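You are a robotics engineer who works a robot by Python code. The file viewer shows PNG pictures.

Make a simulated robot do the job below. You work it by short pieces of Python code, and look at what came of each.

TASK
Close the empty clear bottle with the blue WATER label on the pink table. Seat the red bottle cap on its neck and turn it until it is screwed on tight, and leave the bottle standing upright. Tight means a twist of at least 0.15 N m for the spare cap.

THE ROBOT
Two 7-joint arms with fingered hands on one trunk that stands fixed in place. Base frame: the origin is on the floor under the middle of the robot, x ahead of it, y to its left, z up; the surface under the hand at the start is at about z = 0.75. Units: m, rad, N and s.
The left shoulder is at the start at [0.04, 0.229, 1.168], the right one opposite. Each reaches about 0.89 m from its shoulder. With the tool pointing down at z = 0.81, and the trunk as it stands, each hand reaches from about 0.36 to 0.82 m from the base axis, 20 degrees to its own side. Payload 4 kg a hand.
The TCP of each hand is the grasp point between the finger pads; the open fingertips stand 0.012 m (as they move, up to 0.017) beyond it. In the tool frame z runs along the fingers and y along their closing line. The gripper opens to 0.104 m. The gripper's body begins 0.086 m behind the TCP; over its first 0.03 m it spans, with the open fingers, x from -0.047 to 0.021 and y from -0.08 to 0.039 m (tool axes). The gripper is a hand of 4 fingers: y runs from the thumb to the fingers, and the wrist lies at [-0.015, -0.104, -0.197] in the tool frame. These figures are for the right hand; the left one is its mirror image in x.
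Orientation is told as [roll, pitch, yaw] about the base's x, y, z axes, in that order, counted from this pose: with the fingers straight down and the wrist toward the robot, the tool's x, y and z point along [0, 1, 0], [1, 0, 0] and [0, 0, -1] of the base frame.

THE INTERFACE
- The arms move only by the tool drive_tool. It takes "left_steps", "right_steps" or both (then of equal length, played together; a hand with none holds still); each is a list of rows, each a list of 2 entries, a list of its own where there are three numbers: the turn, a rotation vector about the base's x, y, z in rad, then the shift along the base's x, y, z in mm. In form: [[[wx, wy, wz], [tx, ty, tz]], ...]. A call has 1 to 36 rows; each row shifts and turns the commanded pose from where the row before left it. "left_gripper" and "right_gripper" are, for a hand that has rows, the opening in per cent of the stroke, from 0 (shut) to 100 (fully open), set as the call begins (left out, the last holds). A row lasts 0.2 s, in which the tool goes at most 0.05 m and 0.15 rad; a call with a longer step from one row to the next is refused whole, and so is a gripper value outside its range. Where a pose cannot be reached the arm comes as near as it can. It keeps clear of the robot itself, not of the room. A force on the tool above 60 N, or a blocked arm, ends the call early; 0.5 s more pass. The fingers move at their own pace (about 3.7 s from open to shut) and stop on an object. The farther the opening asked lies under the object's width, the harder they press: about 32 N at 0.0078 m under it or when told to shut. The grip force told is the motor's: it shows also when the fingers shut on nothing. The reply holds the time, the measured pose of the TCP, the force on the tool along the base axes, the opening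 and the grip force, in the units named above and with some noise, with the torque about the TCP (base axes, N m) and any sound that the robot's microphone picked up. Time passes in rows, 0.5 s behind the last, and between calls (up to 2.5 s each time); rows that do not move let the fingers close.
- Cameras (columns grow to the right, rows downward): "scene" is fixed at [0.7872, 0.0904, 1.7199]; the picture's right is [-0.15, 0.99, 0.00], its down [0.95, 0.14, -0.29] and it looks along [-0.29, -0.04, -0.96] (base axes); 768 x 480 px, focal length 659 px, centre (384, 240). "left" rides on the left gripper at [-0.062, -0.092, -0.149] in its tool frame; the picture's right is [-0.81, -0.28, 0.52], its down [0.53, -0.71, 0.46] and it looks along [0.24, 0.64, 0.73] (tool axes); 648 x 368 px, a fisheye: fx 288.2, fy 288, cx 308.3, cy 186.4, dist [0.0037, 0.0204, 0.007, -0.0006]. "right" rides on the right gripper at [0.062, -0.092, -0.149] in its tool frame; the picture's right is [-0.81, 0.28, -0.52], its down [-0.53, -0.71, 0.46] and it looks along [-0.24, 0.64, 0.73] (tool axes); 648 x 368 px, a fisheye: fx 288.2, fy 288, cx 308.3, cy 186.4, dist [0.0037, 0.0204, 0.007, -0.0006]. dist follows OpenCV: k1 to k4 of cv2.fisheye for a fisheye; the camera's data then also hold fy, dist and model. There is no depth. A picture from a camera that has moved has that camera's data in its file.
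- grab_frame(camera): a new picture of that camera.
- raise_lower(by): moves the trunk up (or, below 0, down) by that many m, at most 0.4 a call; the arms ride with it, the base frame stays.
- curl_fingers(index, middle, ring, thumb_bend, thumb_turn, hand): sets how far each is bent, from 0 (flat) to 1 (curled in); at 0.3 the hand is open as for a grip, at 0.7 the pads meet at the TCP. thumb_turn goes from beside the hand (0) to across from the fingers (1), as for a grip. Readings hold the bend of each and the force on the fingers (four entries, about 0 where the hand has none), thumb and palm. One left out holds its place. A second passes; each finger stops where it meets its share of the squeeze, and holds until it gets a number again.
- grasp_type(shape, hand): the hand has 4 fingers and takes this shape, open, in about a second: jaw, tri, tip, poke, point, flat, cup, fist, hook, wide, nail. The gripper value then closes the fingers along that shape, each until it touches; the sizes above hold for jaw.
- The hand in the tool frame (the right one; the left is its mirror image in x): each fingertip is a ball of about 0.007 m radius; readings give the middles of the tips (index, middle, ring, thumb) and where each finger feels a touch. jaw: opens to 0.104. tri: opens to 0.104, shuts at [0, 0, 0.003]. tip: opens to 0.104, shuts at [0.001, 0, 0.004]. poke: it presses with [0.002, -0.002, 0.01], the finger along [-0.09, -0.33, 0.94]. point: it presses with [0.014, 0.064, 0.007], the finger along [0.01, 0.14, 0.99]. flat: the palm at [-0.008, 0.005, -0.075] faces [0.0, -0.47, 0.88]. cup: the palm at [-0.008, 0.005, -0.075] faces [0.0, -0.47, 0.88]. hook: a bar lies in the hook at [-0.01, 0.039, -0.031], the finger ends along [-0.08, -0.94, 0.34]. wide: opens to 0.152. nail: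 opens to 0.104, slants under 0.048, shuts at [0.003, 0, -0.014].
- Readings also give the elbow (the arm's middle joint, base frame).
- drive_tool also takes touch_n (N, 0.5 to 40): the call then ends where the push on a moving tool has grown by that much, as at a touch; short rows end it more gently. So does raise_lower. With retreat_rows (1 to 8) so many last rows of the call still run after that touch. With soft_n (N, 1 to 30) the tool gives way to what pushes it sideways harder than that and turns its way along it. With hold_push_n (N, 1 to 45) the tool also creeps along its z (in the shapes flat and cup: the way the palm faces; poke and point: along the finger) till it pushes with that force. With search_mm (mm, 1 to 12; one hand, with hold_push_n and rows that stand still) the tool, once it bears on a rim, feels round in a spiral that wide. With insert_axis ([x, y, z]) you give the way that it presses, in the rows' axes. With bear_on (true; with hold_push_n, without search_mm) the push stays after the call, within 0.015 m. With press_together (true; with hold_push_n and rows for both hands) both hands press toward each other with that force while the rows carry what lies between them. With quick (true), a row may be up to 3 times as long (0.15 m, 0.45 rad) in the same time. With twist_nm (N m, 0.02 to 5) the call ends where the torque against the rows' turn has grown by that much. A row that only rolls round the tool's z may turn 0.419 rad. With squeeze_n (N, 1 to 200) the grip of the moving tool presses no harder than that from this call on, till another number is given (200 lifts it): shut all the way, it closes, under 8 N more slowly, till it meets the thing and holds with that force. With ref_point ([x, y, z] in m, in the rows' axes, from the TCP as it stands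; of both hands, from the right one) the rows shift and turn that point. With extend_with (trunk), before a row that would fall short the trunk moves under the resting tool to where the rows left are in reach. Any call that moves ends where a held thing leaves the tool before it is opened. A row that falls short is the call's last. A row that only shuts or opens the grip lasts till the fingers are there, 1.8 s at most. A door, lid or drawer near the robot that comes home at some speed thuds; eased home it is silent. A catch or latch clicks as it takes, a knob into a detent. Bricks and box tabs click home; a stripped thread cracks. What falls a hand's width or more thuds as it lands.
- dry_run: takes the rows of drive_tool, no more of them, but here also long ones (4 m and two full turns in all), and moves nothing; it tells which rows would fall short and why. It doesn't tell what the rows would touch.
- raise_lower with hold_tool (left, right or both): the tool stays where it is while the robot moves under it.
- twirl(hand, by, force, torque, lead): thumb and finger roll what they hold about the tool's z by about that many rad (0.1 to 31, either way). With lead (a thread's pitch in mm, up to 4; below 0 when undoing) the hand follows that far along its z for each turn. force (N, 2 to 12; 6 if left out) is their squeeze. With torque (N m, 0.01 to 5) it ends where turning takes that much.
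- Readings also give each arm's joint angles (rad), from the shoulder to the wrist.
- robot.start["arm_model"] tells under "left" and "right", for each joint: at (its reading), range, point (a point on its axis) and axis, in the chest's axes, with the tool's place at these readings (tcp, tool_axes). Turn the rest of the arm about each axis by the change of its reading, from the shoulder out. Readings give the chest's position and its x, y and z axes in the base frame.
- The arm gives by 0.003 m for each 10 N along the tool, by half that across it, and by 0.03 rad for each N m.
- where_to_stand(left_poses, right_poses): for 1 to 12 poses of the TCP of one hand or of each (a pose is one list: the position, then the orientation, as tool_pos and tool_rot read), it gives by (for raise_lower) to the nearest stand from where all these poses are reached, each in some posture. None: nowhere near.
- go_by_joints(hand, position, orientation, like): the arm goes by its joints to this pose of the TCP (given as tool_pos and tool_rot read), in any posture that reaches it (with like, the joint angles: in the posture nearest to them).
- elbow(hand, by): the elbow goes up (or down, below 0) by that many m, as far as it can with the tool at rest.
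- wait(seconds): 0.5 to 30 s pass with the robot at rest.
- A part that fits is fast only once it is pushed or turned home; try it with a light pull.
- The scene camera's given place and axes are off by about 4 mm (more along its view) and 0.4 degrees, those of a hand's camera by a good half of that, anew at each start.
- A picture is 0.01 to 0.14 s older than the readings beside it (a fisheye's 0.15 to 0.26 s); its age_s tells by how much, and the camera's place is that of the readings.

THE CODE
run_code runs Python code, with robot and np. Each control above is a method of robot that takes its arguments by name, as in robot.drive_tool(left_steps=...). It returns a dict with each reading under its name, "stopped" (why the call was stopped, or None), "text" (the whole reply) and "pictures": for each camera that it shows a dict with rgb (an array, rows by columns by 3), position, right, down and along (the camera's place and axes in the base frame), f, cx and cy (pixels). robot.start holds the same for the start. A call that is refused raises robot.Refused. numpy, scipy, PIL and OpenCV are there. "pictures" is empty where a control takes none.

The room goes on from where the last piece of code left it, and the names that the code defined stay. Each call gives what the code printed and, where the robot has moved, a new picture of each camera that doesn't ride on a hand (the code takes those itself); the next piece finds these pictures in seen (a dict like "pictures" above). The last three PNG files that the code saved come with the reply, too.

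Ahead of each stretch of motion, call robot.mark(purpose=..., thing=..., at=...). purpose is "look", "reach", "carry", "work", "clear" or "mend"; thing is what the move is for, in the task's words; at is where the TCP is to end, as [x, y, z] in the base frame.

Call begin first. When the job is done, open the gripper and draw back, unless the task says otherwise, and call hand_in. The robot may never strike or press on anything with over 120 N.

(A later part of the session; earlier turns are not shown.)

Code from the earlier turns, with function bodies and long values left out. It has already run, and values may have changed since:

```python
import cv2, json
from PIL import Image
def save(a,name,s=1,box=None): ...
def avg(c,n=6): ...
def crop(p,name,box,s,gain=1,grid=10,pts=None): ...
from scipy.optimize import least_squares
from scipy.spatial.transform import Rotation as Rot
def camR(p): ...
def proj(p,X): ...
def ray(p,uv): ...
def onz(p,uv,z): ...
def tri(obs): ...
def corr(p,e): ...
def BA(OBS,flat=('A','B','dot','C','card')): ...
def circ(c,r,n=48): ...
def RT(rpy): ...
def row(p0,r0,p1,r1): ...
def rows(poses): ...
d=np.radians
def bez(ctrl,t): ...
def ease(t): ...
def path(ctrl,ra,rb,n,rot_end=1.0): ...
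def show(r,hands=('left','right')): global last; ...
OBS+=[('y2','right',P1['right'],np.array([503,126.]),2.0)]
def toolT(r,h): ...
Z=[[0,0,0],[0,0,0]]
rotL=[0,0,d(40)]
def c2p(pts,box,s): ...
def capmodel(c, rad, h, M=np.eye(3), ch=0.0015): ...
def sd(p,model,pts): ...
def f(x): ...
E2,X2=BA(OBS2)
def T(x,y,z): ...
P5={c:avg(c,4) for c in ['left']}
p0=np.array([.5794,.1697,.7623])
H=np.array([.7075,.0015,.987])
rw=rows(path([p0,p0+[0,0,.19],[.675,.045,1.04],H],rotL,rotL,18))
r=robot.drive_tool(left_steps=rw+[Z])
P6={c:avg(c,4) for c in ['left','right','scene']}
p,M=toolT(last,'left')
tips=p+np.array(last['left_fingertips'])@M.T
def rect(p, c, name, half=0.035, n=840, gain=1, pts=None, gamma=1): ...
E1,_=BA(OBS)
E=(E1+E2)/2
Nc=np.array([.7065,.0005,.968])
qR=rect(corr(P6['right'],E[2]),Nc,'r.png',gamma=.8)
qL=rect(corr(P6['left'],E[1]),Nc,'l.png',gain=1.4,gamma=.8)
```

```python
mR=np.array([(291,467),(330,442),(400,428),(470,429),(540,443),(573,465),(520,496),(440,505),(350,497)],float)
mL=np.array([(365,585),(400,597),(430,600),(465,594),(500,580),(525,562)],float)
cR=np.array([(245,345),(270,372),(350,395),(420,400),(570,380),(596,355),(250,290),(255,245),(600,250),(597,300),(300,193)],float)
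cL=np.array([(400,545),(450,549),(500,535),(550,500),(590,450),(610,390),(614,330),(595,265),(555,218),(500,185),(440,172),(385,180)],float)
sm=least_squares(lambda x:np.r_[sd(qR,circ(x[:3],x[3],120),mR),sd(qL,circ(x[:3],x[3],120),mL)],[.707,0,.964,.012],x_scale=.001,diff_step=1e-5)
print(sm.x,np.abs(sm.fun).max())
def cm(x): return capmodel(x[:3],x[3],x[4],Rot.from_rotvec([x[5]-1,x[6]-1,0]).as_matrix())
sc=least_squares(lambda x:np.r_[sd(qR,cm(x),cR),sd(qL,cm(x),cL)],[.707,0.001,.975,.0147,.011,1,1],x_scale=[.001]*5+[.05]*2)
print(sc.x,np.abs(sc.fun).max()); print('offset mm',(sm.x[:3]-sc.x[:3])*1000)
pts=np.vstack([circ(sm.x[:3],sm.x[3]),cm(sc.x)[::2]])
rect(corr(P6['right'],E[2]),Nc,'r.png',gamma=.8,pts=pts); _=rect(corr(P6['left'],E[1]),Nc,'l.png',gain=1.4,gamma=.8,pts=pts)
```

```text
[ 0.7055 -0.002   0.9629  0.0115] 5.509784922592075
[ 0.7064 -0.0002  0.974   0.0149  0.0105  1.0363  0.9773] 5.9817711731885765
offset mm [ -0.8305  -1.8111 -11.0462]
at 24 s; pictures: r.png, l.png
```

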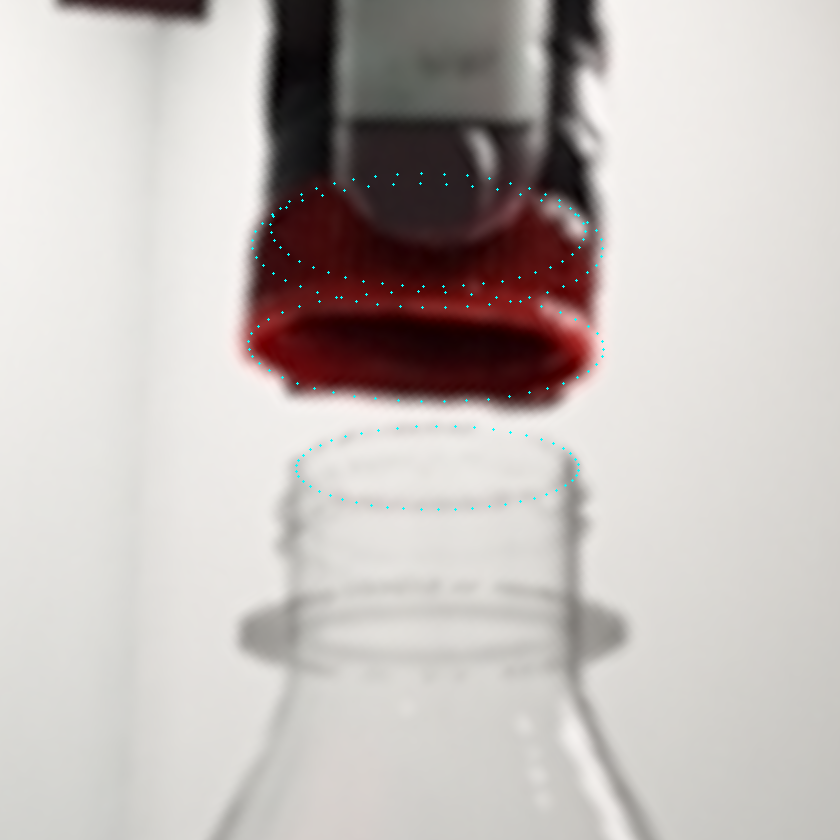

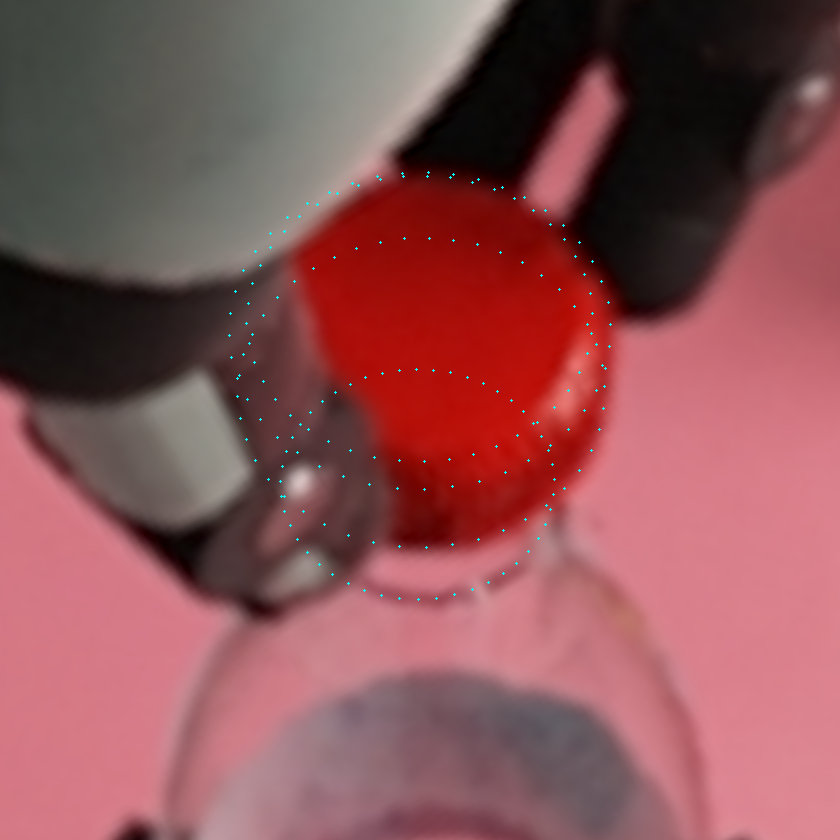

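```python
rw=[[[-.004,0,0],[-.7/3,-1.7/3,-2.5]]]*3+[T(0,0,-1.5)]+[T(0,0,-.8)]*15
r=robot.drive_tool(left_steps=rw,touch_n=3.0); show(r)
def look(tag=''):
    global PP,qR,qL
    PP={c:avg(c,4) for c in ['left','right']}
    qR=rect(corr(PP['right'],E[2]),Nc,'r.png',gamma=.8); qL=rect(corr(PP['left'],E[1]),Nc,'l.png',gain=1.4,gamma=.8)
    return PP
P7=look()
```

```text
t 27.7 stopped stopped in row 16 (left hand): the force on the tool changed by as much as was asked; the commanded pose now lies on the row's line, as far along as the tool got
   left_tool_pos [0.7057, -0.0023, 0.9734]
   left_tool_rot [-0.002, 0.005, 0.696]
   left_wrist_force [0.4, 0.5, 1.3]
   left_ft_torque [0.02, 0.02, 0.02]
   left_width 0.0198
   left_grasp_force 12.5
   left_shape tri
   left_bend [0.63, 0.62, 1.0, 0.6, 1.0]
   left_finger forces [7.1, 3.8, 0.0, 0.0, 11.2, 0.1]
   left_fingertips [[-0.0099, 0.015, 0.0036], [0.0084, 0.017, 0.0044], [0.0258, -0.0041, -0.066], [-0.0001, -0.0206, 0.003]]
   left_touch [[-0.0073, 0.0121, 0.0038], [0.0068, 0.0124, 0.0045], None, [-0.0002, -0.0159, 0.0052]]
   left_joint angles [1.518, -0.079, -1.405, 0.831, 0.764, -1.649, 1.541]
   left_elbow [0.3807, 0.1725, 1.1537]
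   right_tool_pos [0.7093, 0.0032, 0.8503]
   right_tool_rot [1.574, 0.001, -0.347]
   right_wrist_force [-0.2, 0.3, 0.3]
   right_ft_torque [0.0, -0.04, -0.05]
   right_width 0.0519
   right_grasp_force 13.7
   right_shape jaw
   right_bend [0.51, 0.5, 0.51, 0.5, 1.0]
   right_finger forces [6.7, 3.6, 2.9, 0.1, 13.4, 0.0]
   right_fingertips [[0.0063, 0.0325, 0.005], [-0.0102, 0.0333, 0.0046], [-0.0266, 0.033, 0.0001], [0.0005, -0.0374, 0.0028]]
   right_touch [[0.0056, 0.0271, 0.0042], [-0.0107, 0.0267, 0.0033], [-0.0282, 0.0284, -0.001], [-0.0001, -0.0317, 0.0029]]
   right_joint angles [0.667, 0.272, -0.892, 1.089, -2.473, -0.168, -1.574]
   right_elbow [0.264, -0.2971, 0.9132]
   left joints allow a turn about the tool's z of [1.92, -0.175]
   chest position [0.0168, -0.0003, 1.1691]
   stopped in row 16 (left hand) the force on the tool changed by as much as was asked; the commanded pose now lies on the row's line, as far along as the tool got
at 28 s; pictures: scene, r.png, l.png
```

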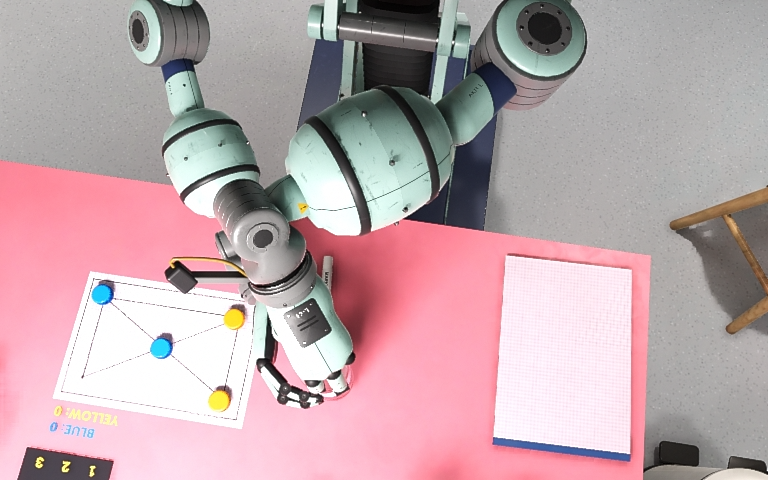

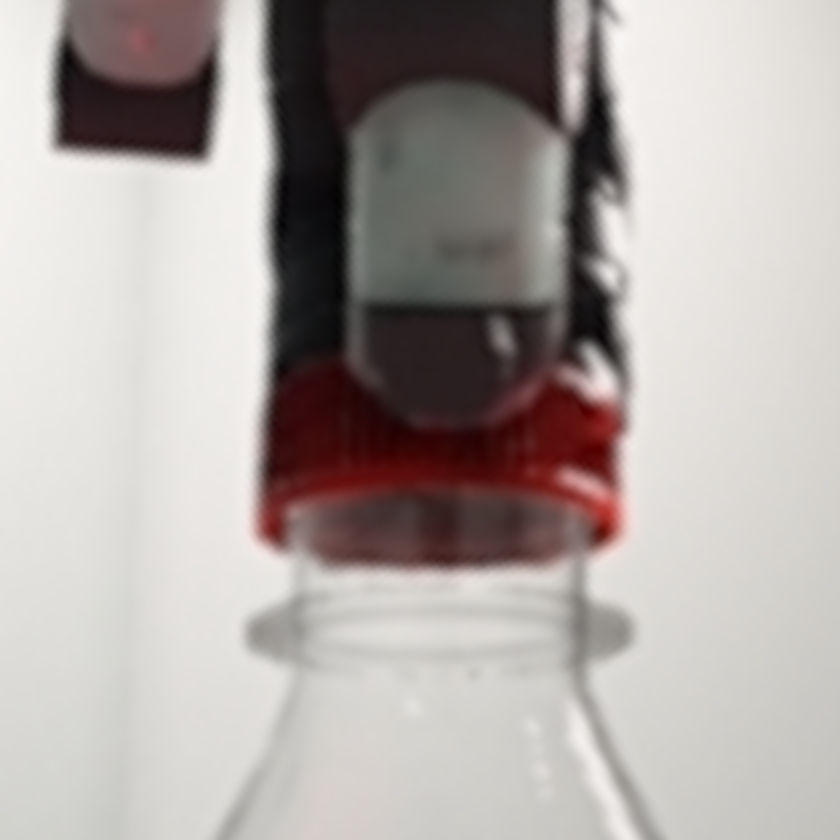

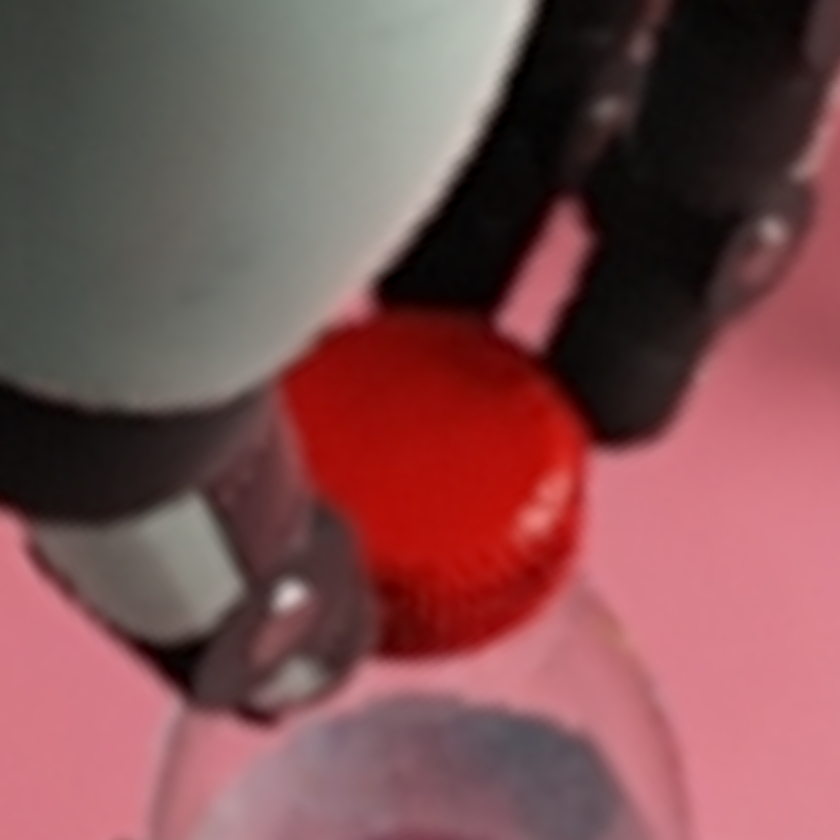

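```python
def turnrows(total,step,dz=0,ramp=2):
    n=int(np.ceil(abs(total)/step))+ramp
    w=np.ones(n)
    for i in range(ramp): w[i]=w[-1-i]=(i+1)/(ramp+1)
    w/=w.sum()
    return [[[0,0,float(total*a)],[0,0,float(dz*a)]] for a in w]
robot.mark(purpose='work',thing='red bottle cap',at=[.7057,-.002,.972])
r=robot.drive_tool(left_steps=turnrows(-d(105),.12),hold_push_n=3,twist_nm=.22,ref_point=[-.001,-.0008,0]); show(r)
P8=look()
```

```text
t 31.7 stopped None
   left_tool_pos [0.7063, -0.0033, 0.9708]
   left_tool_rot [-0.009, 0.01, -1.138]
   left_wrist_force [-0.5, 0.5, 2.8]
   left_ft_torque [0.04, 0.02, 0.01]
   left_width 0.0198
   left_grasp_force 12.2
   left_shape tri
   left_bend [0.63, 0.62, 1.0, 0.61, 1.0]
   left_finger forces [7.5, 3.8, 0.0, 0.0, 11.8, 0.1]
   left_fingertips [[-0.0089, 0.0145, 0.0046], [0.0084, 0.017, 0.0044], [0.0258, -0.0041, -0.066], [-0.0001, -0.0206, 0.003]]
   left_touch [[-0.006, 0.0126, 0.0043], [0.0063, 0.0122, 0.004], None, [0.0006, -0.0165, 0.0041]]
   left_joint angles [1.421, 0.112, -1.091, 0.759, 1.475, -1.227, -0.602]
   left_elbow [0.3849, 0.24, 1.1269]
   right_tool_pos [0.7092, 0.0027, 0.8501]
   right_tool_rot [1.574, 0.003, -0.347]
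   right_wrist_force [-0.1, -1.2, -0.4]
   right_ft_torque [0.01, 0.02, -0.04]
   right_width 0.0513
   right_grasp_force 13.8
   right_shape jaw
   right_bend [0.51, 0.5, 0.51, 0.5, 1.0]
   right_finger forces [6.9, 4.0, 2.9, 0.0, 13.3, 0.0]
   right_fingertips [[0.0063, 0.0325, 0.005], [-0.0123, 0.0326, 0.0037], [-0.0284, 0.0333, -0.0001], [0.0005, -0.0374, 0.0028]]
   right_touch [[0.0061, 0.0265, 0.0036], [-0.0123, 0.0267, 0.0039], [-0.0286, 0.0275, -0.0005], [-0.0008, -0.0319, 0.0039]]
   right_joint angles [0.667, 0.272, -0.892, 1.089, -2.471, -0.166, -1.574]
   right_elbow [0.264, -0.2971, 0.9132]
   left joints allow a turn about the tool's z of [0.0, -1.92]
   chest position [0.0165, -0.0003, 1.1692]
at 32 s; pictures: scene, r.png, l.png
```

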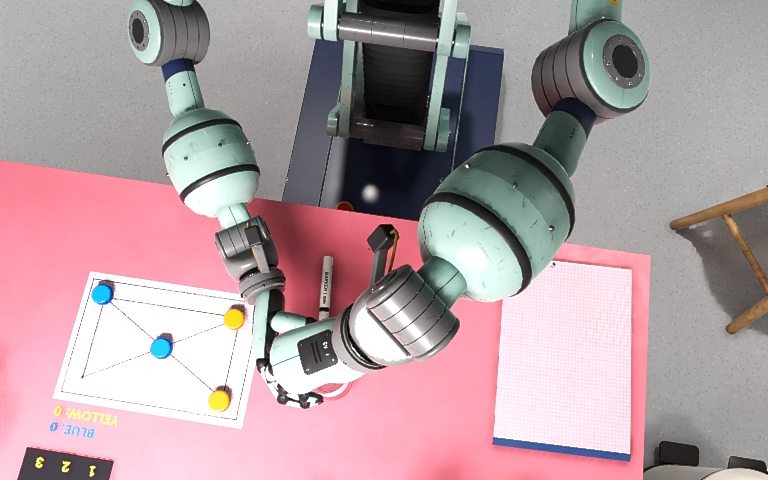

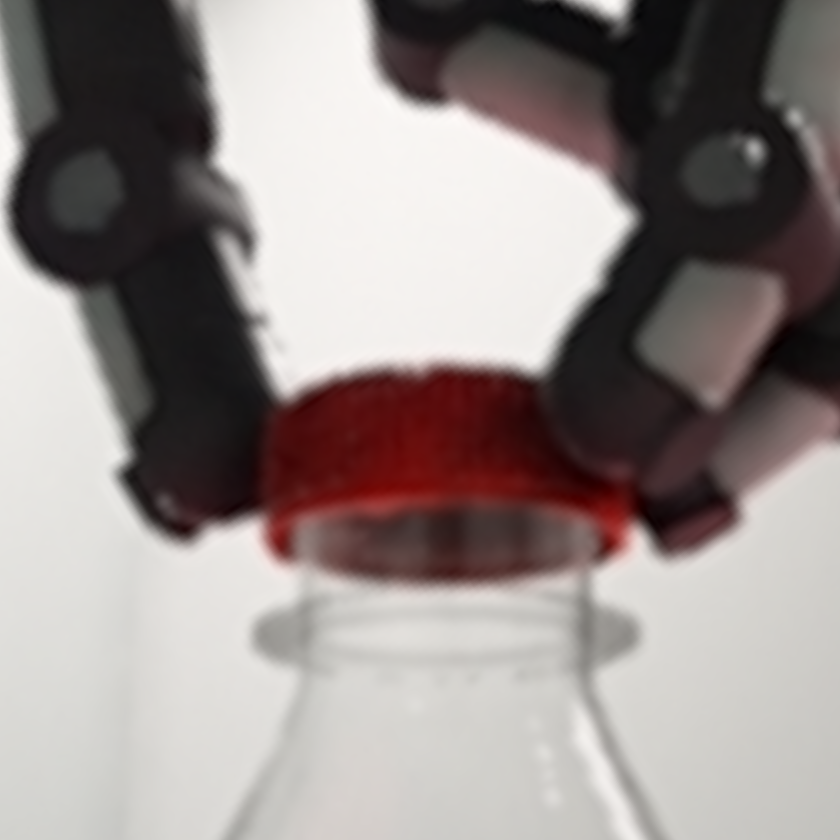

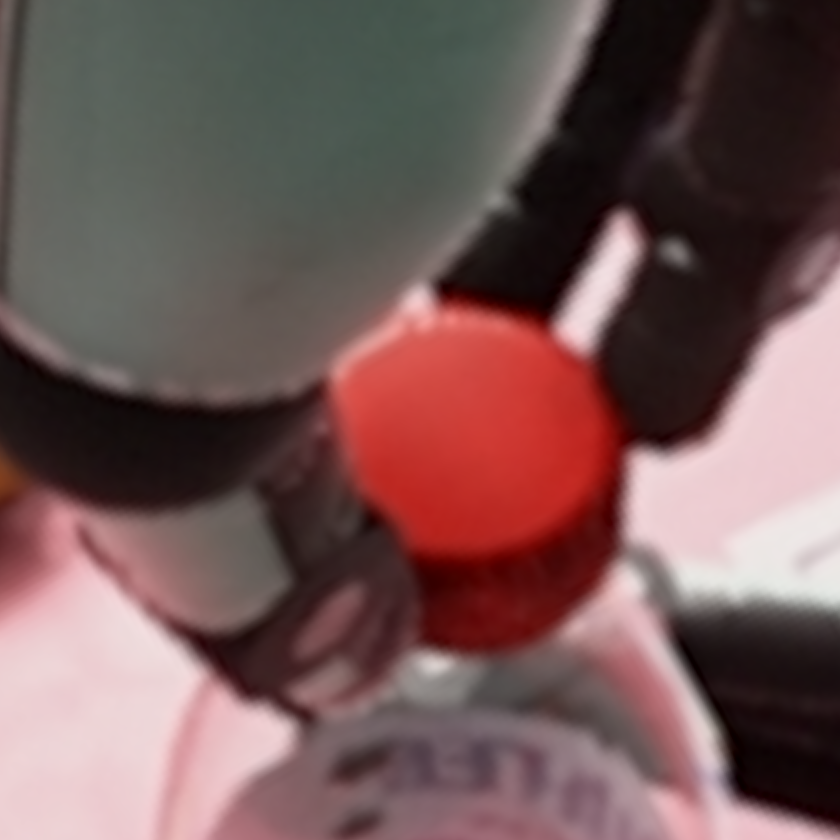

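```python
def ref(): return (RT(last['left_tool_rot'])@np.array([0,-.0013,0])).tolist()
r=robot.drive_tool(left_steps=[Z]+turnrows(d(105),.25,1.0),left_gripper=38,ref_point=ref()); show(r)
P9=look()
```

```text
t 35.4 stopped None
   left_tool_pos [0.7066, -0.0019, 0.971]
   left_tool_rot [-0.003, 0.006, 0.701]
   left_wrist_force [0.5, 0.7, 0.3]
   left_ft_torque [0.0, -0.04, 0.02]
   left_width 0.0381
   left_grasp_force 0.1
   left_shape tri
   left_bend [0.54, 0.55, 0.95, 0.56, 1.0]
   left_finger forces [0.1, 0.0, 0.0, 0.1, 0.0, 0.0]
   left_fingertips [[-0.0094, 0.0274, 0.0032], [0.0084, 0.0269, 0.0042], [0.0247, -0.0071, -0.0545], [0.0001, -0.0283, 0.0035]]
   left_joint angles [1.539, -0.077, -1.466, 0.827, 0.824, -1.627, 1.569]
   left_elbow [0.3787, 0.1704, 1.1617]
   right_tool_pos [0.7094, 0.0032, 0.85]
   right_tool_rot [1.574, 0.005, -0.346]
   right_wrist_force [0.2, 0.0, -0.1]
   right_ft_torque [0.03, 0.0, 0.0]
   right_width 0.0522
   right_grasp_force 14.1
   right_shape jaw
   right_bend [0.51, 0.51, 0.51, 0.5, 1.0]
   right_finger forces [7.3, 4.0, 2.7, 0.0, 13.9, 0.0]
   right_fingertips [[0.0063, 0.0325, 0.005], [-0.0107, 0.032, 0.0032], [-0.0275, 0.0314, 0.0001], [0.0005, -0.0374, 0.0028]]
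   right_touch [[0.006, 0.0265, 0.0038], [-0.011, 0.027, 0.0032], [-0.028, 0.0265, 0.0001], [-0.0002, -0.0318, 0.0028]]
   right_joint angles [0.67, 0.271, -0.901, 1.079, -2.471, -0.176, -1.569]
   right_elbow [0.2639, -0.3001, 0.9166]
   left joints allow a turn about the tool's z of [1.92, -0.175]
   chest position [0.0164, 0.0003, 1.1701]
at 35 s; pictures: scene, r.png, l.png
```

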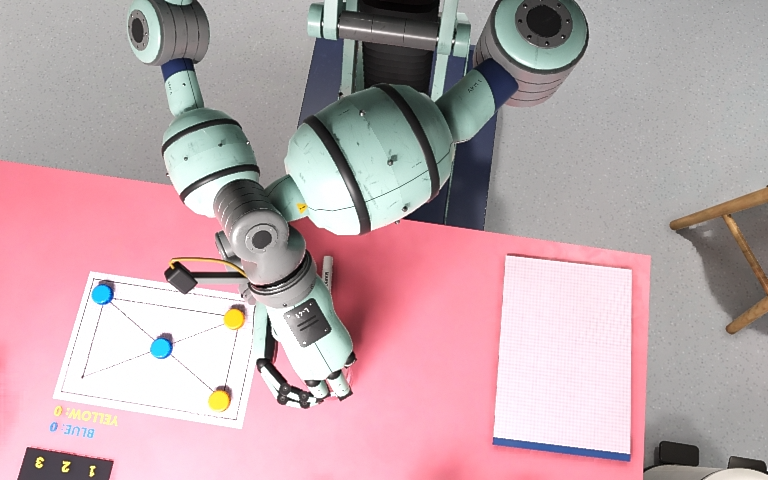

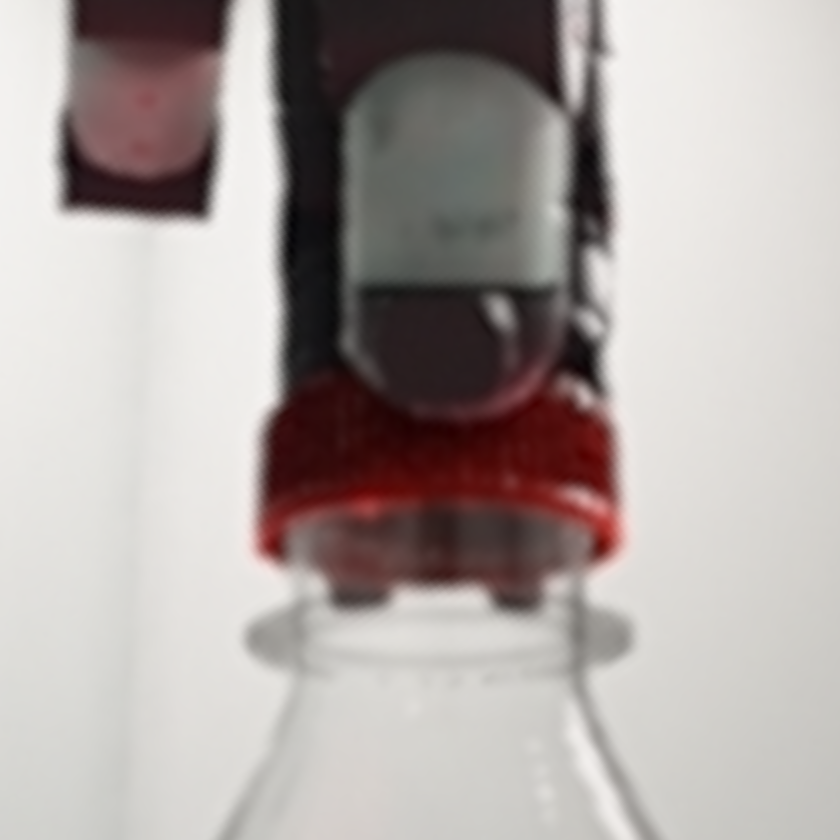

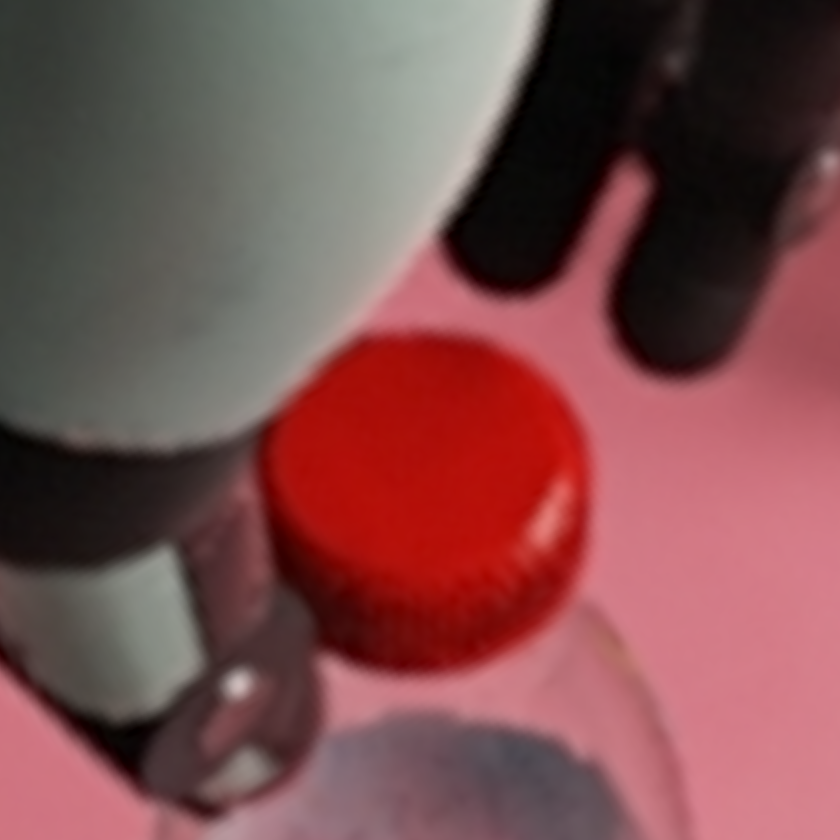

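```python
r=robot.drive_tool(left_steps=[Z],left_gripper=0,squeeze_n=16); show(r,('left',))
if r['left_finger forces'][4]>5:
    r=robot.drive_tool(left_steps=turnrows(-d(105),.10),hold_push_n=3,twist_nm=.22,ref_point=ref()); show(r)
P10=look()
```

```text
t 36.9 stopped None
   left_tool_pos [0.7065, -0.0019, 0.9709]
   left_tool_rot [-0.002, 0.009, 0.701]
   left_wrist_force [0.2, 0.3, -0.7]
   left_mean force [0.12, -0.14, 0.14]
   left_ft_torque [0.0, 0.01, 0.01]
   left_width 0.0224
   left_grasp_force 11.4
   left_shape tri
   left_bend [0.62, 0.61, 0.99, 0.61, 1.0]
   left_finger forces [4.9, 5.6, 0.0, 0.0, 10.6, 0.0]
   left_fingertips [[-0.0095, 0.018, 0.0027], [0.0096, 0.0191, 0.0037], [0.0245, -0.0069, -0.0605], [0.0006, -0.019, 0.0036]]
   left_touch [[-0.0067, 0.0128, 0.0031], [0.0071, 0.0147, 0.0034], None, [-0.0001, -0.0133, 0.0049]]
   left_joint angles [1.539, -0.077, -1.464, 0.827, 0.824, -1.627, 1.566]
   left_elbow [0.3787, 0.1704, 1.1617]
   left joints allow a turn about the tool's z of [1.92, -0.175]
   chest position [0.0163, 0.0005, 1.1701]
t 41.6 stopped None
   left_tool_pos [0.7067, -0.0023, 0.9699]
   left_tool_rot [-0.009, 0.006, -1.137]
   left_wrist_force [-0.9, 1.5, 3.6]
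   left_ft_torque [0.04, 0.03, 0.02]
   left_width 0.0216
   left_grasp_force 15.6
   left_shape tri
   left_bend [0.62, 0.61, 1.0, 0.61, 1.0]
   left_finger forces [7.8, 8.3, 0.0, 0.0, 17.5, 0.0]
   left_fingertips [[-0.0086, 0.0173, 0.004], [0.0096, 0.0191, 0.0037], [0.0246, -0.005, -0.0652], [0.0006, -0.019, 0.0036]]
   left_touch [[-0.0064, 0.0128, 0.0035], [0.0061, 0.0135, 0.0044], None, [0.0011, -0.0141, 0.0029]]
   left_joint angles [1.426, 0.122, -1.133, 0.761, 1.515, -1.201, -0.604]
   left_elbow [0.384, 0.2411, 1.1354]
   right_tool_pos [0.7107, 0.0025, 0.8496]
   right_tool_rot [1.574, 0.005, -0.347]
   right_wrist_force [0.7, -1.8, 0.7]
   right_ft_torque [0.04, 0.08, -0.03]
   right_width 0.0523
   right_grasp_force 13.1
   right_shape jaw
   right_bend [0.51, 0.51, 0.51, 0.51, 1.0]
   right_finger forces [7.8, 3.8, 2.7, 0.0, 12.8, 0.0]
   right_fingertips [[0.0057, 0.0327, 0.0038], [-0.0108, 0.0331, 0.0029], [-0.0286, 0.0321, 0.0001], [-0.0007, -0.0364, 0.0022]]
   right_touch [[0.0052, 0.0277, 0.0044], [-0.0111, 0.0273, 0.0024], [-0.0284, 0.0275, 0.0002], [-0.0004, -0.0313, 0.0031]]
   right_joint angles [0.67, 0.272, -0.901, 1.079, -2.47, -0.175, -1.567]
   right_elbow [0.2644, -0.3017, 0.9175]
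   left joints allow a turn about the tool's z of [0.0, -1.92]
   chest position [0.0161, 0.0005, 1.1701]
at 42 s; pictures: scene, r.png, l.png
```

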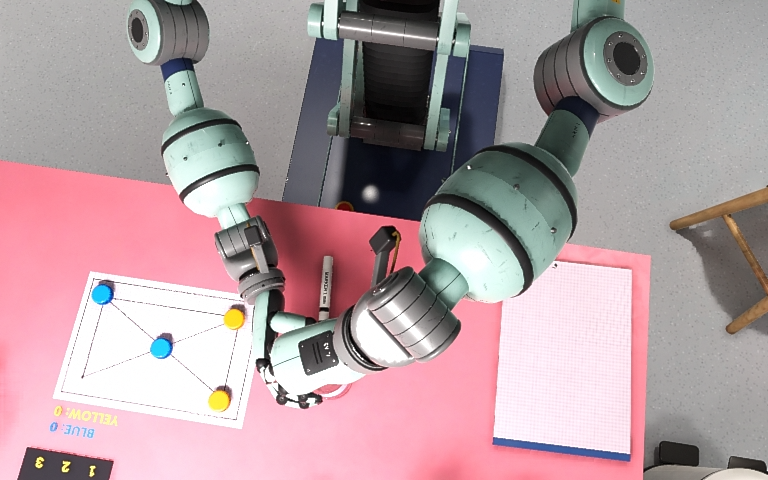

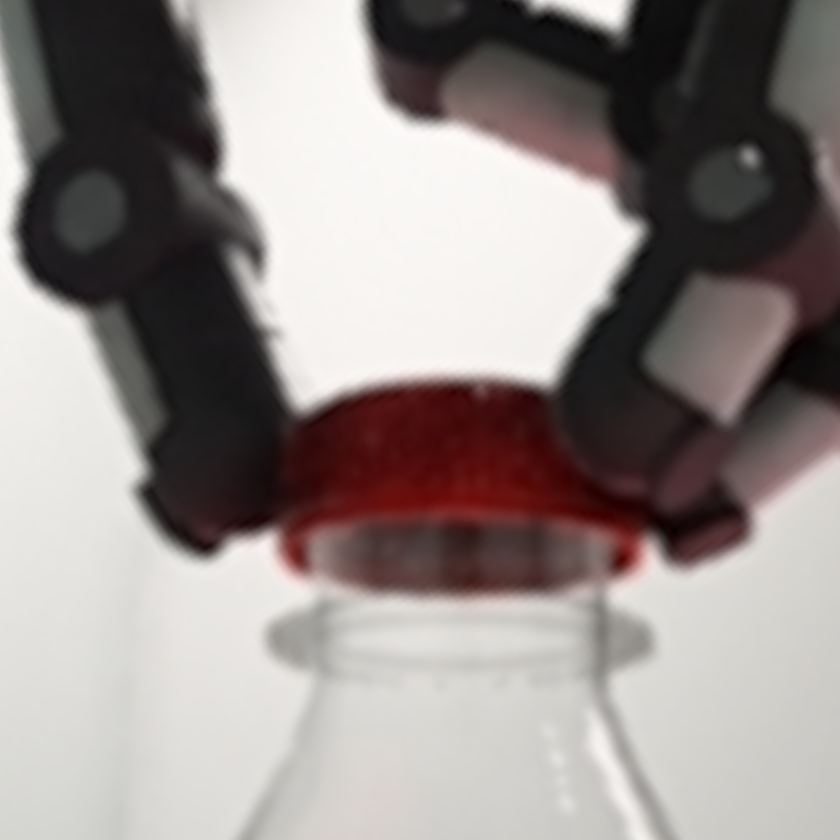

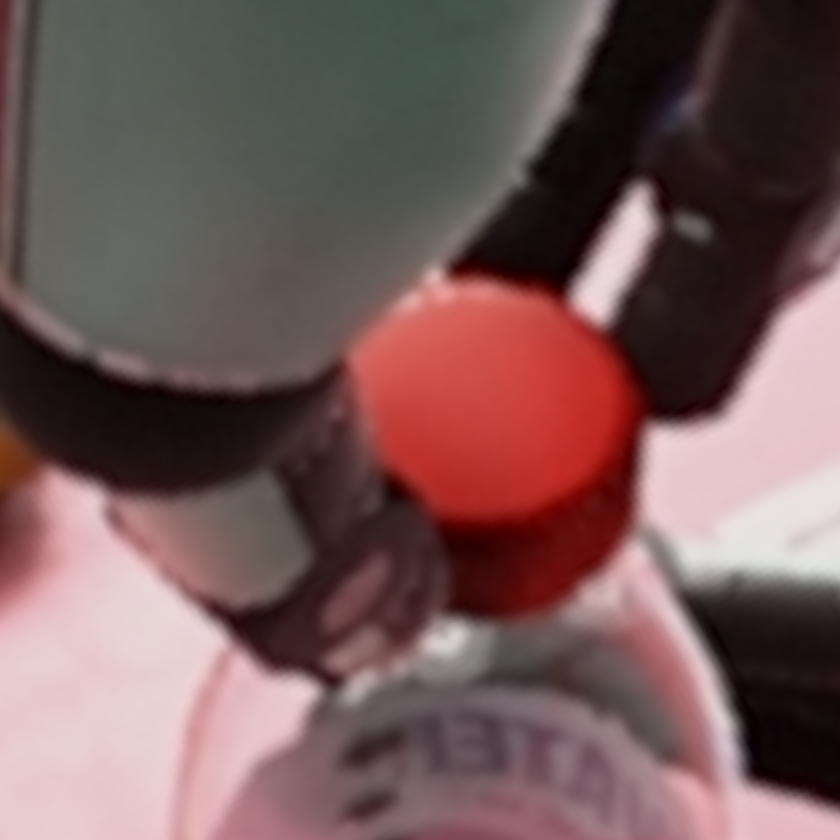

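```python
refy=-.0013
def refv(): return (RT(last['left_tool_rot'])@np.array([0,refy,0])).tolist()
def brief(r):
    global last; last=r
    print('t',r['time_s'],r['stopped'],{k:r.get(k) for k in ['left_tool_pos','left_tool_rot','left_wrist_force','left_ft_torque','left_width','left_finger forces','left_touch']})
def stroke(step=.08,sq=16,tw=.22):
    global refy
    brief(robot.drive_tool(left_steps=[Z]+turnrows(d(105),.25,.5),left_gripper=37,ref_point=refv()))
    brief(robot.drive_tool(left_steps=[Z],left_gripper=0,squeeze_n=sq))
    tc=last['left_touch']; assert last['left_finger forces'][4]>5
    refy=((tc[0][1]+tc[1][1])/2-.0131+tc[3][1]+.0147)/2-.0004; print('refy',refy)
    r=robot.drive_tool(left_steps=turnrows(-d(105),step),hold_push_n=3,twist_nm=tw,ref_point=refv()); show(r)
stroke(); P11=look()
```

```text
t 45.2 None {'left_tool_pos': [0.7067, -0.0012, 0.9694], 'left_tool_rot': [-0.006, 0.009, 0.703], 'left_wrist_force': [0.3, -0.4, -0.7], 'left_ft_torque': [-0.02, 0.0, -0.01], 'left_width': 0.0389, 'left_finger forces': [0.1, 0.0, 0.1, 0.0, 0.0, 0.0], 'left_touch': None}
t 46.7 None {'left_tool_pos': [0.7062, -0.0017, 0.9692], 'left_tool_rot': [-0.004, 0.009, 0.702], 'left_wrist_force': [-0.5, 0.0, -0.3], 'left_ft_torque': [-0.02, 0.0, 0.01], 'left_width': 0.0232, 'left_finger forces': [7.7, 7.1, 0.0, 0.0, 14.7, 0.0], 'left_touch': [[-0.0075, 0.0129, 0.0043], [0.007, 0.0134, 0.0041], None, [0.0004, -0.0151, 0.0025]]}
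refy -0.0005750000000000006
t 52.2 stopped None
   left_tool_pos [0.7064, -0.0032, 0.9676]
   left_tool_rot [-0.009, 0.005, -1.138]
   left_wrist_force [0.5, 1.4, 4.2]
   left_ft_torque [0.05, -0.02, 0.04]
   left_width 0.0226
   left_grasp_force 15.5
   left_shape tri
   left_bend [0.62, 0.62, 1.0, 0.6, 1.0]
   left_finger forces [8.3, 7.6, 0.1, 0.1, 15.5, 0.0]
   left_fingertips [[-0.0088, 0.0164, 0.0042], [0.008, 0.0183, 0.0038], [0.0253, -0.0032, -0.0659], [-0.0008, -0.02, 0.0017]]
   left_touch [[-0.0071, 0.0127, 0.0037], [0.006, 0.013, 0.0032], None, [-0.0013, -0.0151, 0.0035]]
   left_joint angles [1.426, 0.126, -1.138, 0.766, 1.52, -1.197, -0.604]
   left_elbow [0.3851, 0.2465, 1.1323]
   right_tool_pos [0.7105, 0.0025, 0.8498]
   right_tool_rot [1.574, 0.005, -0.347]
   right_wrist_force [-0.6, -1.6, 1.1]
   right_ft_torque [0.0, 0.02, -0.03]
   right_width 0.0525
   right_grasp_force 14.5
   right_shape jaw
   right_bend [0.51, 0.51, 0.51, 0.51, 1.0]
   right_finger forces [7.1, 3.3, 2.7, 0.0, 13.3, 0.1]
   right_fingertips [[0.0051, 0.0321, 0.0043], [-0.0108, 0.0331, 0.0029], [-0.0286, 0.0321, 0.0001], [-0.0001, -0.0365, 0.0027]]
   right_touch [[0.0041, 0.0275, 0.0032], [-0.0112, 0.0266, 0.0033], [-0.0278, 0.027, -0.0001], [0.0003, -0.0318, 0.0031]]
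   right_joint angles [0.668, 0.274, -0.894, 1.087, -2.47, -0.168, -1.573]
   right_elbow [0.2644, -0.2977, 0.9133]
   left joints allow a turn about the tool's z of [0.0, -1.92]
   chest position [0.0156, 0.0001, 1.1679]
at 52 s; pictures: scene, r.png, l.png
```

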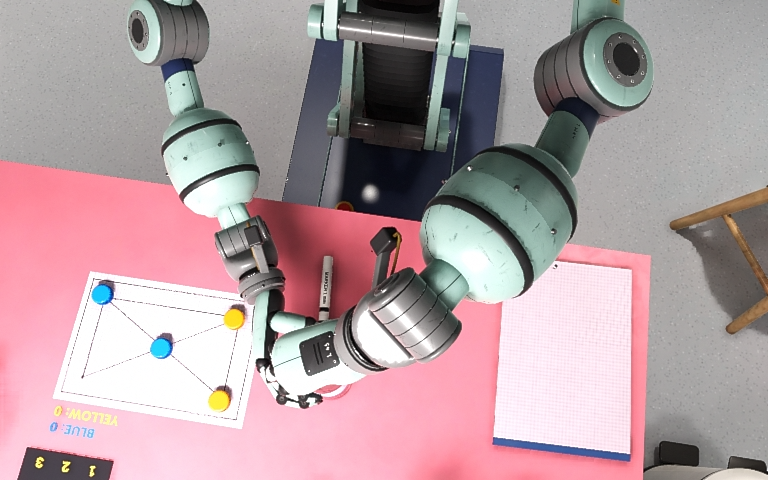

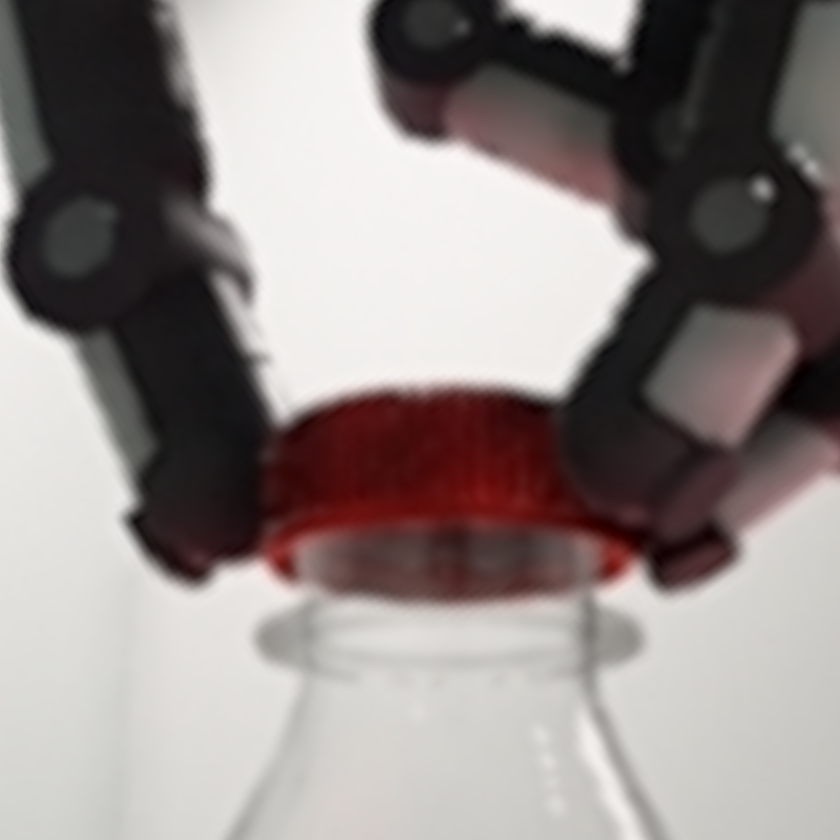

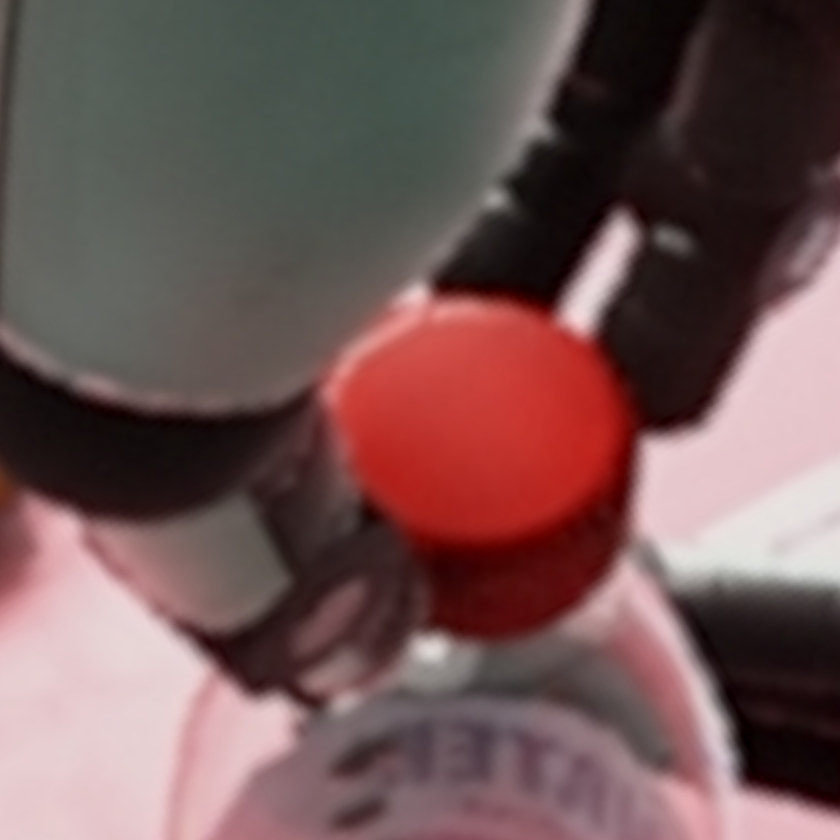

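```python
def stroke(step=.08,sq=16,tw=.22,up=1.4):
    global refy
    brief(robot.drive_tool(left_steps=[Z]+turnrows(d(105),.25,up),left_gripper=37,ref_point=refv()))
    brief(robot.drive_tool(left_steps=[Z],left_gripper=0,squeeze_n=sq))
    tc=last['left_touch']; assert last['left_finger forces'][4]>5
    refy=((tc[0][1]+tc[1][1])/2-.0131+tc[3][1]+.0147)/2-.0002; print('refy',refy)
    r=robot.drive_tool(left_steps=turnrows(-d(105),step),hold_push_n=3,twist_nm=tw,ref_point=refv()); show(r)
stroke(up=2.0); P12=look()
```

```text
t 55.6 None {'left_tool_pos': [0.7058, -0.0019, 0.9684], 'left_tool_rot': [-0.007, 0.007, 0.702], 'left_wrist_force': [0.4, -0.4, -0.8], 'left_ft_torque': [0.02, -0.01, -0.01], 'left_width': 0.0386, 'left_finger forces': [0.0, 0.1, 0.0, 0.0, 0.0, 0.1], 'left_touch': None}
t 57.1 None {'left_tool_pos': [0.7058, -0.0016, 0.968], 'left_tool_rot': [-0.006, 0.009, 0.699], 'left_wrist_force': [-0.4, 0.8, -0.4], 'left_ft_torque': [-0.01, 0.01, 0.0], 'left_width': 0.0231, 'left_finger forces': [6.2, 4.3, 0.0, 0.0, 10.9, 0.0], 'left_touch': [[-0.0065, 0.0135, 0.0036], [0.0057, 0.0133, 0.0042], None, [-0.0002, -0.0138, 0.0026]]}
refy 0.000399999999999999
t 62.5 stopped None
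   left_tool_pos [0.7061, -0.0019, 0.9659]
   left_tool_rot [-0.009, 0.005, -1.137]
   left_wrist_force [0.4, 0.3, 4.1]
   left_ft_torque [0.0, -0.01, 0.03]
   left_width 0.0216
   left_grasp_force 15.7
   left_shape tri
   left_bend [0.61, 0.62, 1.0, 0.62, 1.0]
   left_finger forces [8.3, 6.6, 0.0, 0.0, 15.1, 0.0]
   left_fingertips [[-0.0094, 0.0181, 0.0043], [0.0089, 0.0183, 0.0044], [0.0246, -0.0044, -0.0654], [0.0012, -0.0199, 0.0028]]
   left_touch [[-0.0082, 0.0142, 0.0045], [0.0063, 0.0148, 0.0046], None, [-0.0005, -0.0136, 0.0027]]
   left_joint angles [1.422, 0.129, -1.138, 0.77, 1.518, -1.196, -0.602]
   left_elbow [0.3827, 0.2431, 1.1329]
   right_tool_pos [0.7104, 0.0026, 0.8496]
   right_tool_rot [1.574, 0.003, -0.347]
   right_wrist_force [-0.6, -0.2, -0.6]
   right_ft_torque [-0.01, 0.0, -0.04]
   right_width 0.052
   right_grasp_force 14.1
   right_shape jaw
   right_bend [0.51, 0.5, 0.51, 0.49, 1.0]
   right_finger forces [6.7, 3.5, 3.3, 0.0, 13.8, 0.0]
   right_fingertips [[0.0061, 0.0321, 0.0047], [-0.0106, 0.0329, 0.0035], [-0.0265, 0.0323, 0.0001], [-0.0001, -0.0365, 0.0027]]
   right_touch [[0.0063, 0.0265, 0.0048], [-0.0116, 0.0272, 0.0037], [-0.0269, 0.0273, 0.0005], [0.0005, -0.0317, 0.0028]]
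   right_joint angles [0.668, 0.272, -0.897, 1.084, -2.47, -0.171, -1.573]
   right_elbow [0.2664, -0.2993, 0.9163]
   left joints allow a turn about the tool's z of [0.0, -1.92]
   chest position [0.0154, -0.0001, 1.1679]
at 63 s; pictures: scene, r.png, l.png
```

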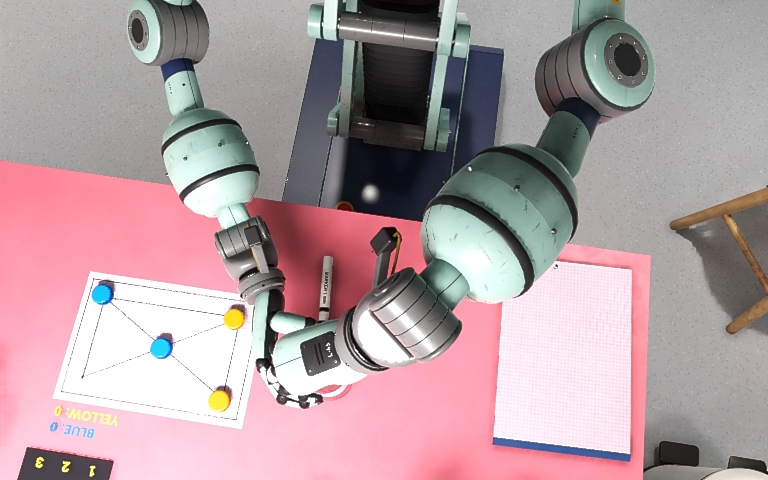

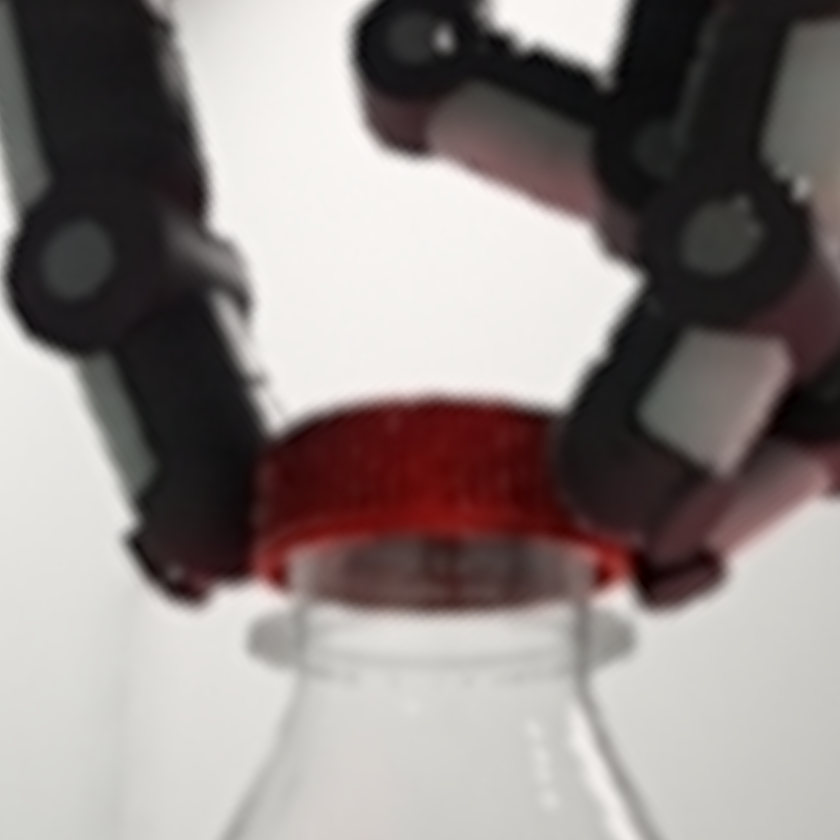

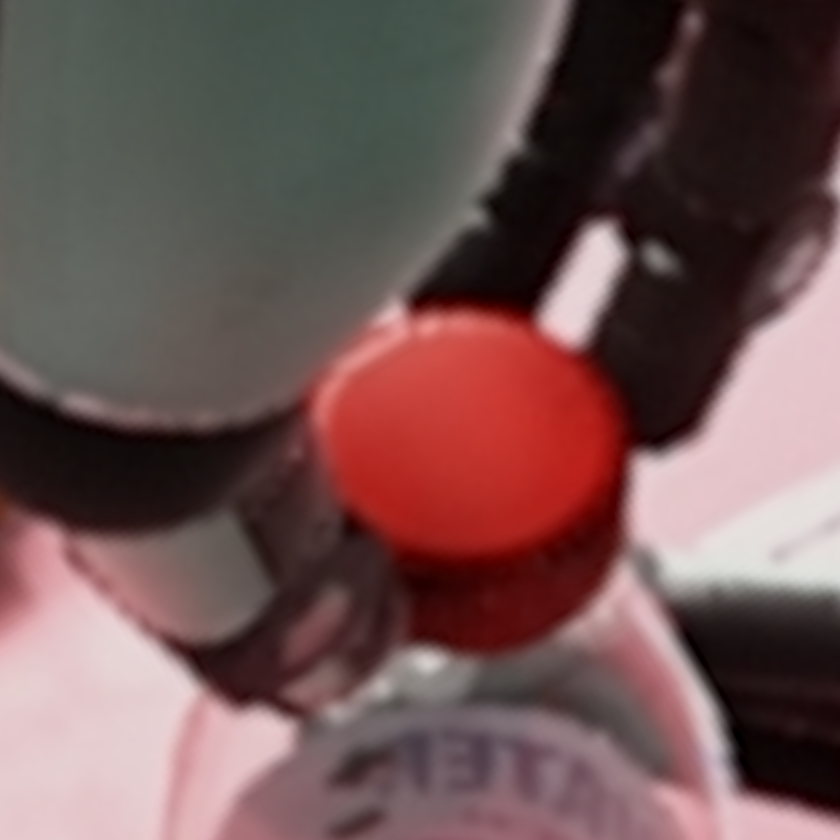

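```python
stroke(up=3.0); P13=look()
```

```text
t 66.2 None {'left_tool_pos': [0.7057, -0.002, 0.9682], 'left_tool_rot': [-0.006, 0.009, 0.699], 'left_wrist_force': [-0.3, -0.2, 0.3], 'left_ft_torque': [0.03, 0.0, 0.0], 'left_width': 0.0374, 'left_finger forces': [0.1, 0.0, 0.0, 0.0, 0.1, 0.0], 'left_touch': None}
t 67.7 None {'left_tool_pos': [0.7073, -0.0009, 0.9682], 'left_tool_rot': [-0.008, 0.01, 0.698], 'left_wrist_force': [0.5, -0.7, 0.4], 'left_ft_torque': [0.03, 0.0, 0.02], 'left_width': 0.0212, 'left_finger forces': [6.8, 4.3, 0.1, 0.0, 11.3, 0.0], 'left_touch': [[-0.0082, 0.0138, 0.0053], [0.0061, 0.0139, 0.0039], None, [0.0001, -0.0144, 0.003]]}
refy 0.00032499999999999944
t 73.2 stopped None
   left_tool_pos [0.7066, -0.0018, 0.9651]
   left_tool_rot [-0.012, 0.007, -1.141]
   left_wrist_force [0.5, 0.5, 3.0]
   left_ft_torque [0.01, -0.01, 0.1]
   left_width 0.0203
   left_grasp_force 16.2
   left_shape tri
   left_bend [0.62, 0.62, 1.0, 0.61, 1.0]
   left_finger forces [9.3, 7.8, 0.1, 0.1, 17.0, 0.0]
   left_fingertips [[-0.0096, 0.0175, 0.0043], [0.0079, 0.0164, 0.0034], [0.025, -0.0037, -0.065], [-0.0008, -0.0195, 0.0028]]
   left_touch [[-0.0064, 0.0146, 0.0042], [0.0074, 0.013, 0.0038], None, [-0.0011, -0.015, 0.0028]]
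   left_joint angles [1.426, 0.12, -1.133, 0.75, 1.522, -1.203, -0.618]
   left_elbow [0.3848, 0.2455, 1.1325]
   right_tool_pos [0.7106, 0.0022, 0.8496]
   right_tool_rot [1.574, 0.002, -0.35]
   right_wrist_force [-0.1, -1.1, -0.5]
   right_ft_torque [0.0, 0.03, -0.1]
   right_width 0.0523
   right_grasp_force 13.8
   right_shape jaw
   right_bend [0.51, 0.51, 0.51, 0.49, 1.0]
   right_finger forces [6.9, 4.1, 2.0, 0.0, 12.9, 0.0]
   right_fingertips [[0.0061, 0.0321, 0.0047], [-0.0107, 0.0324, 0.0039], [-0.0274, 0.0327, 0.0004], [-0.0001, -0.0365, 0.0027]]
   right_touch [[0.0058, 0.0271, 0.0043], [-0.0111, 0.0268, 0.0037], [-0.0268, 0.0266, -0.0001], [0.0006, -0.0313, 0.0027]]
   right_joint angles [0.667, 0.272, -0.89, 1.087, -2.47, -0.168, -1.578]
   right_elbow [0.2659, -0.3022, 0.9135]
   left joints allow a turn about the tool's z of [0.0, -1.92]
   chest position [0.0165, 0.0005, 1.1685]
at 73 s; pictures: scene, r.png, l.png
```

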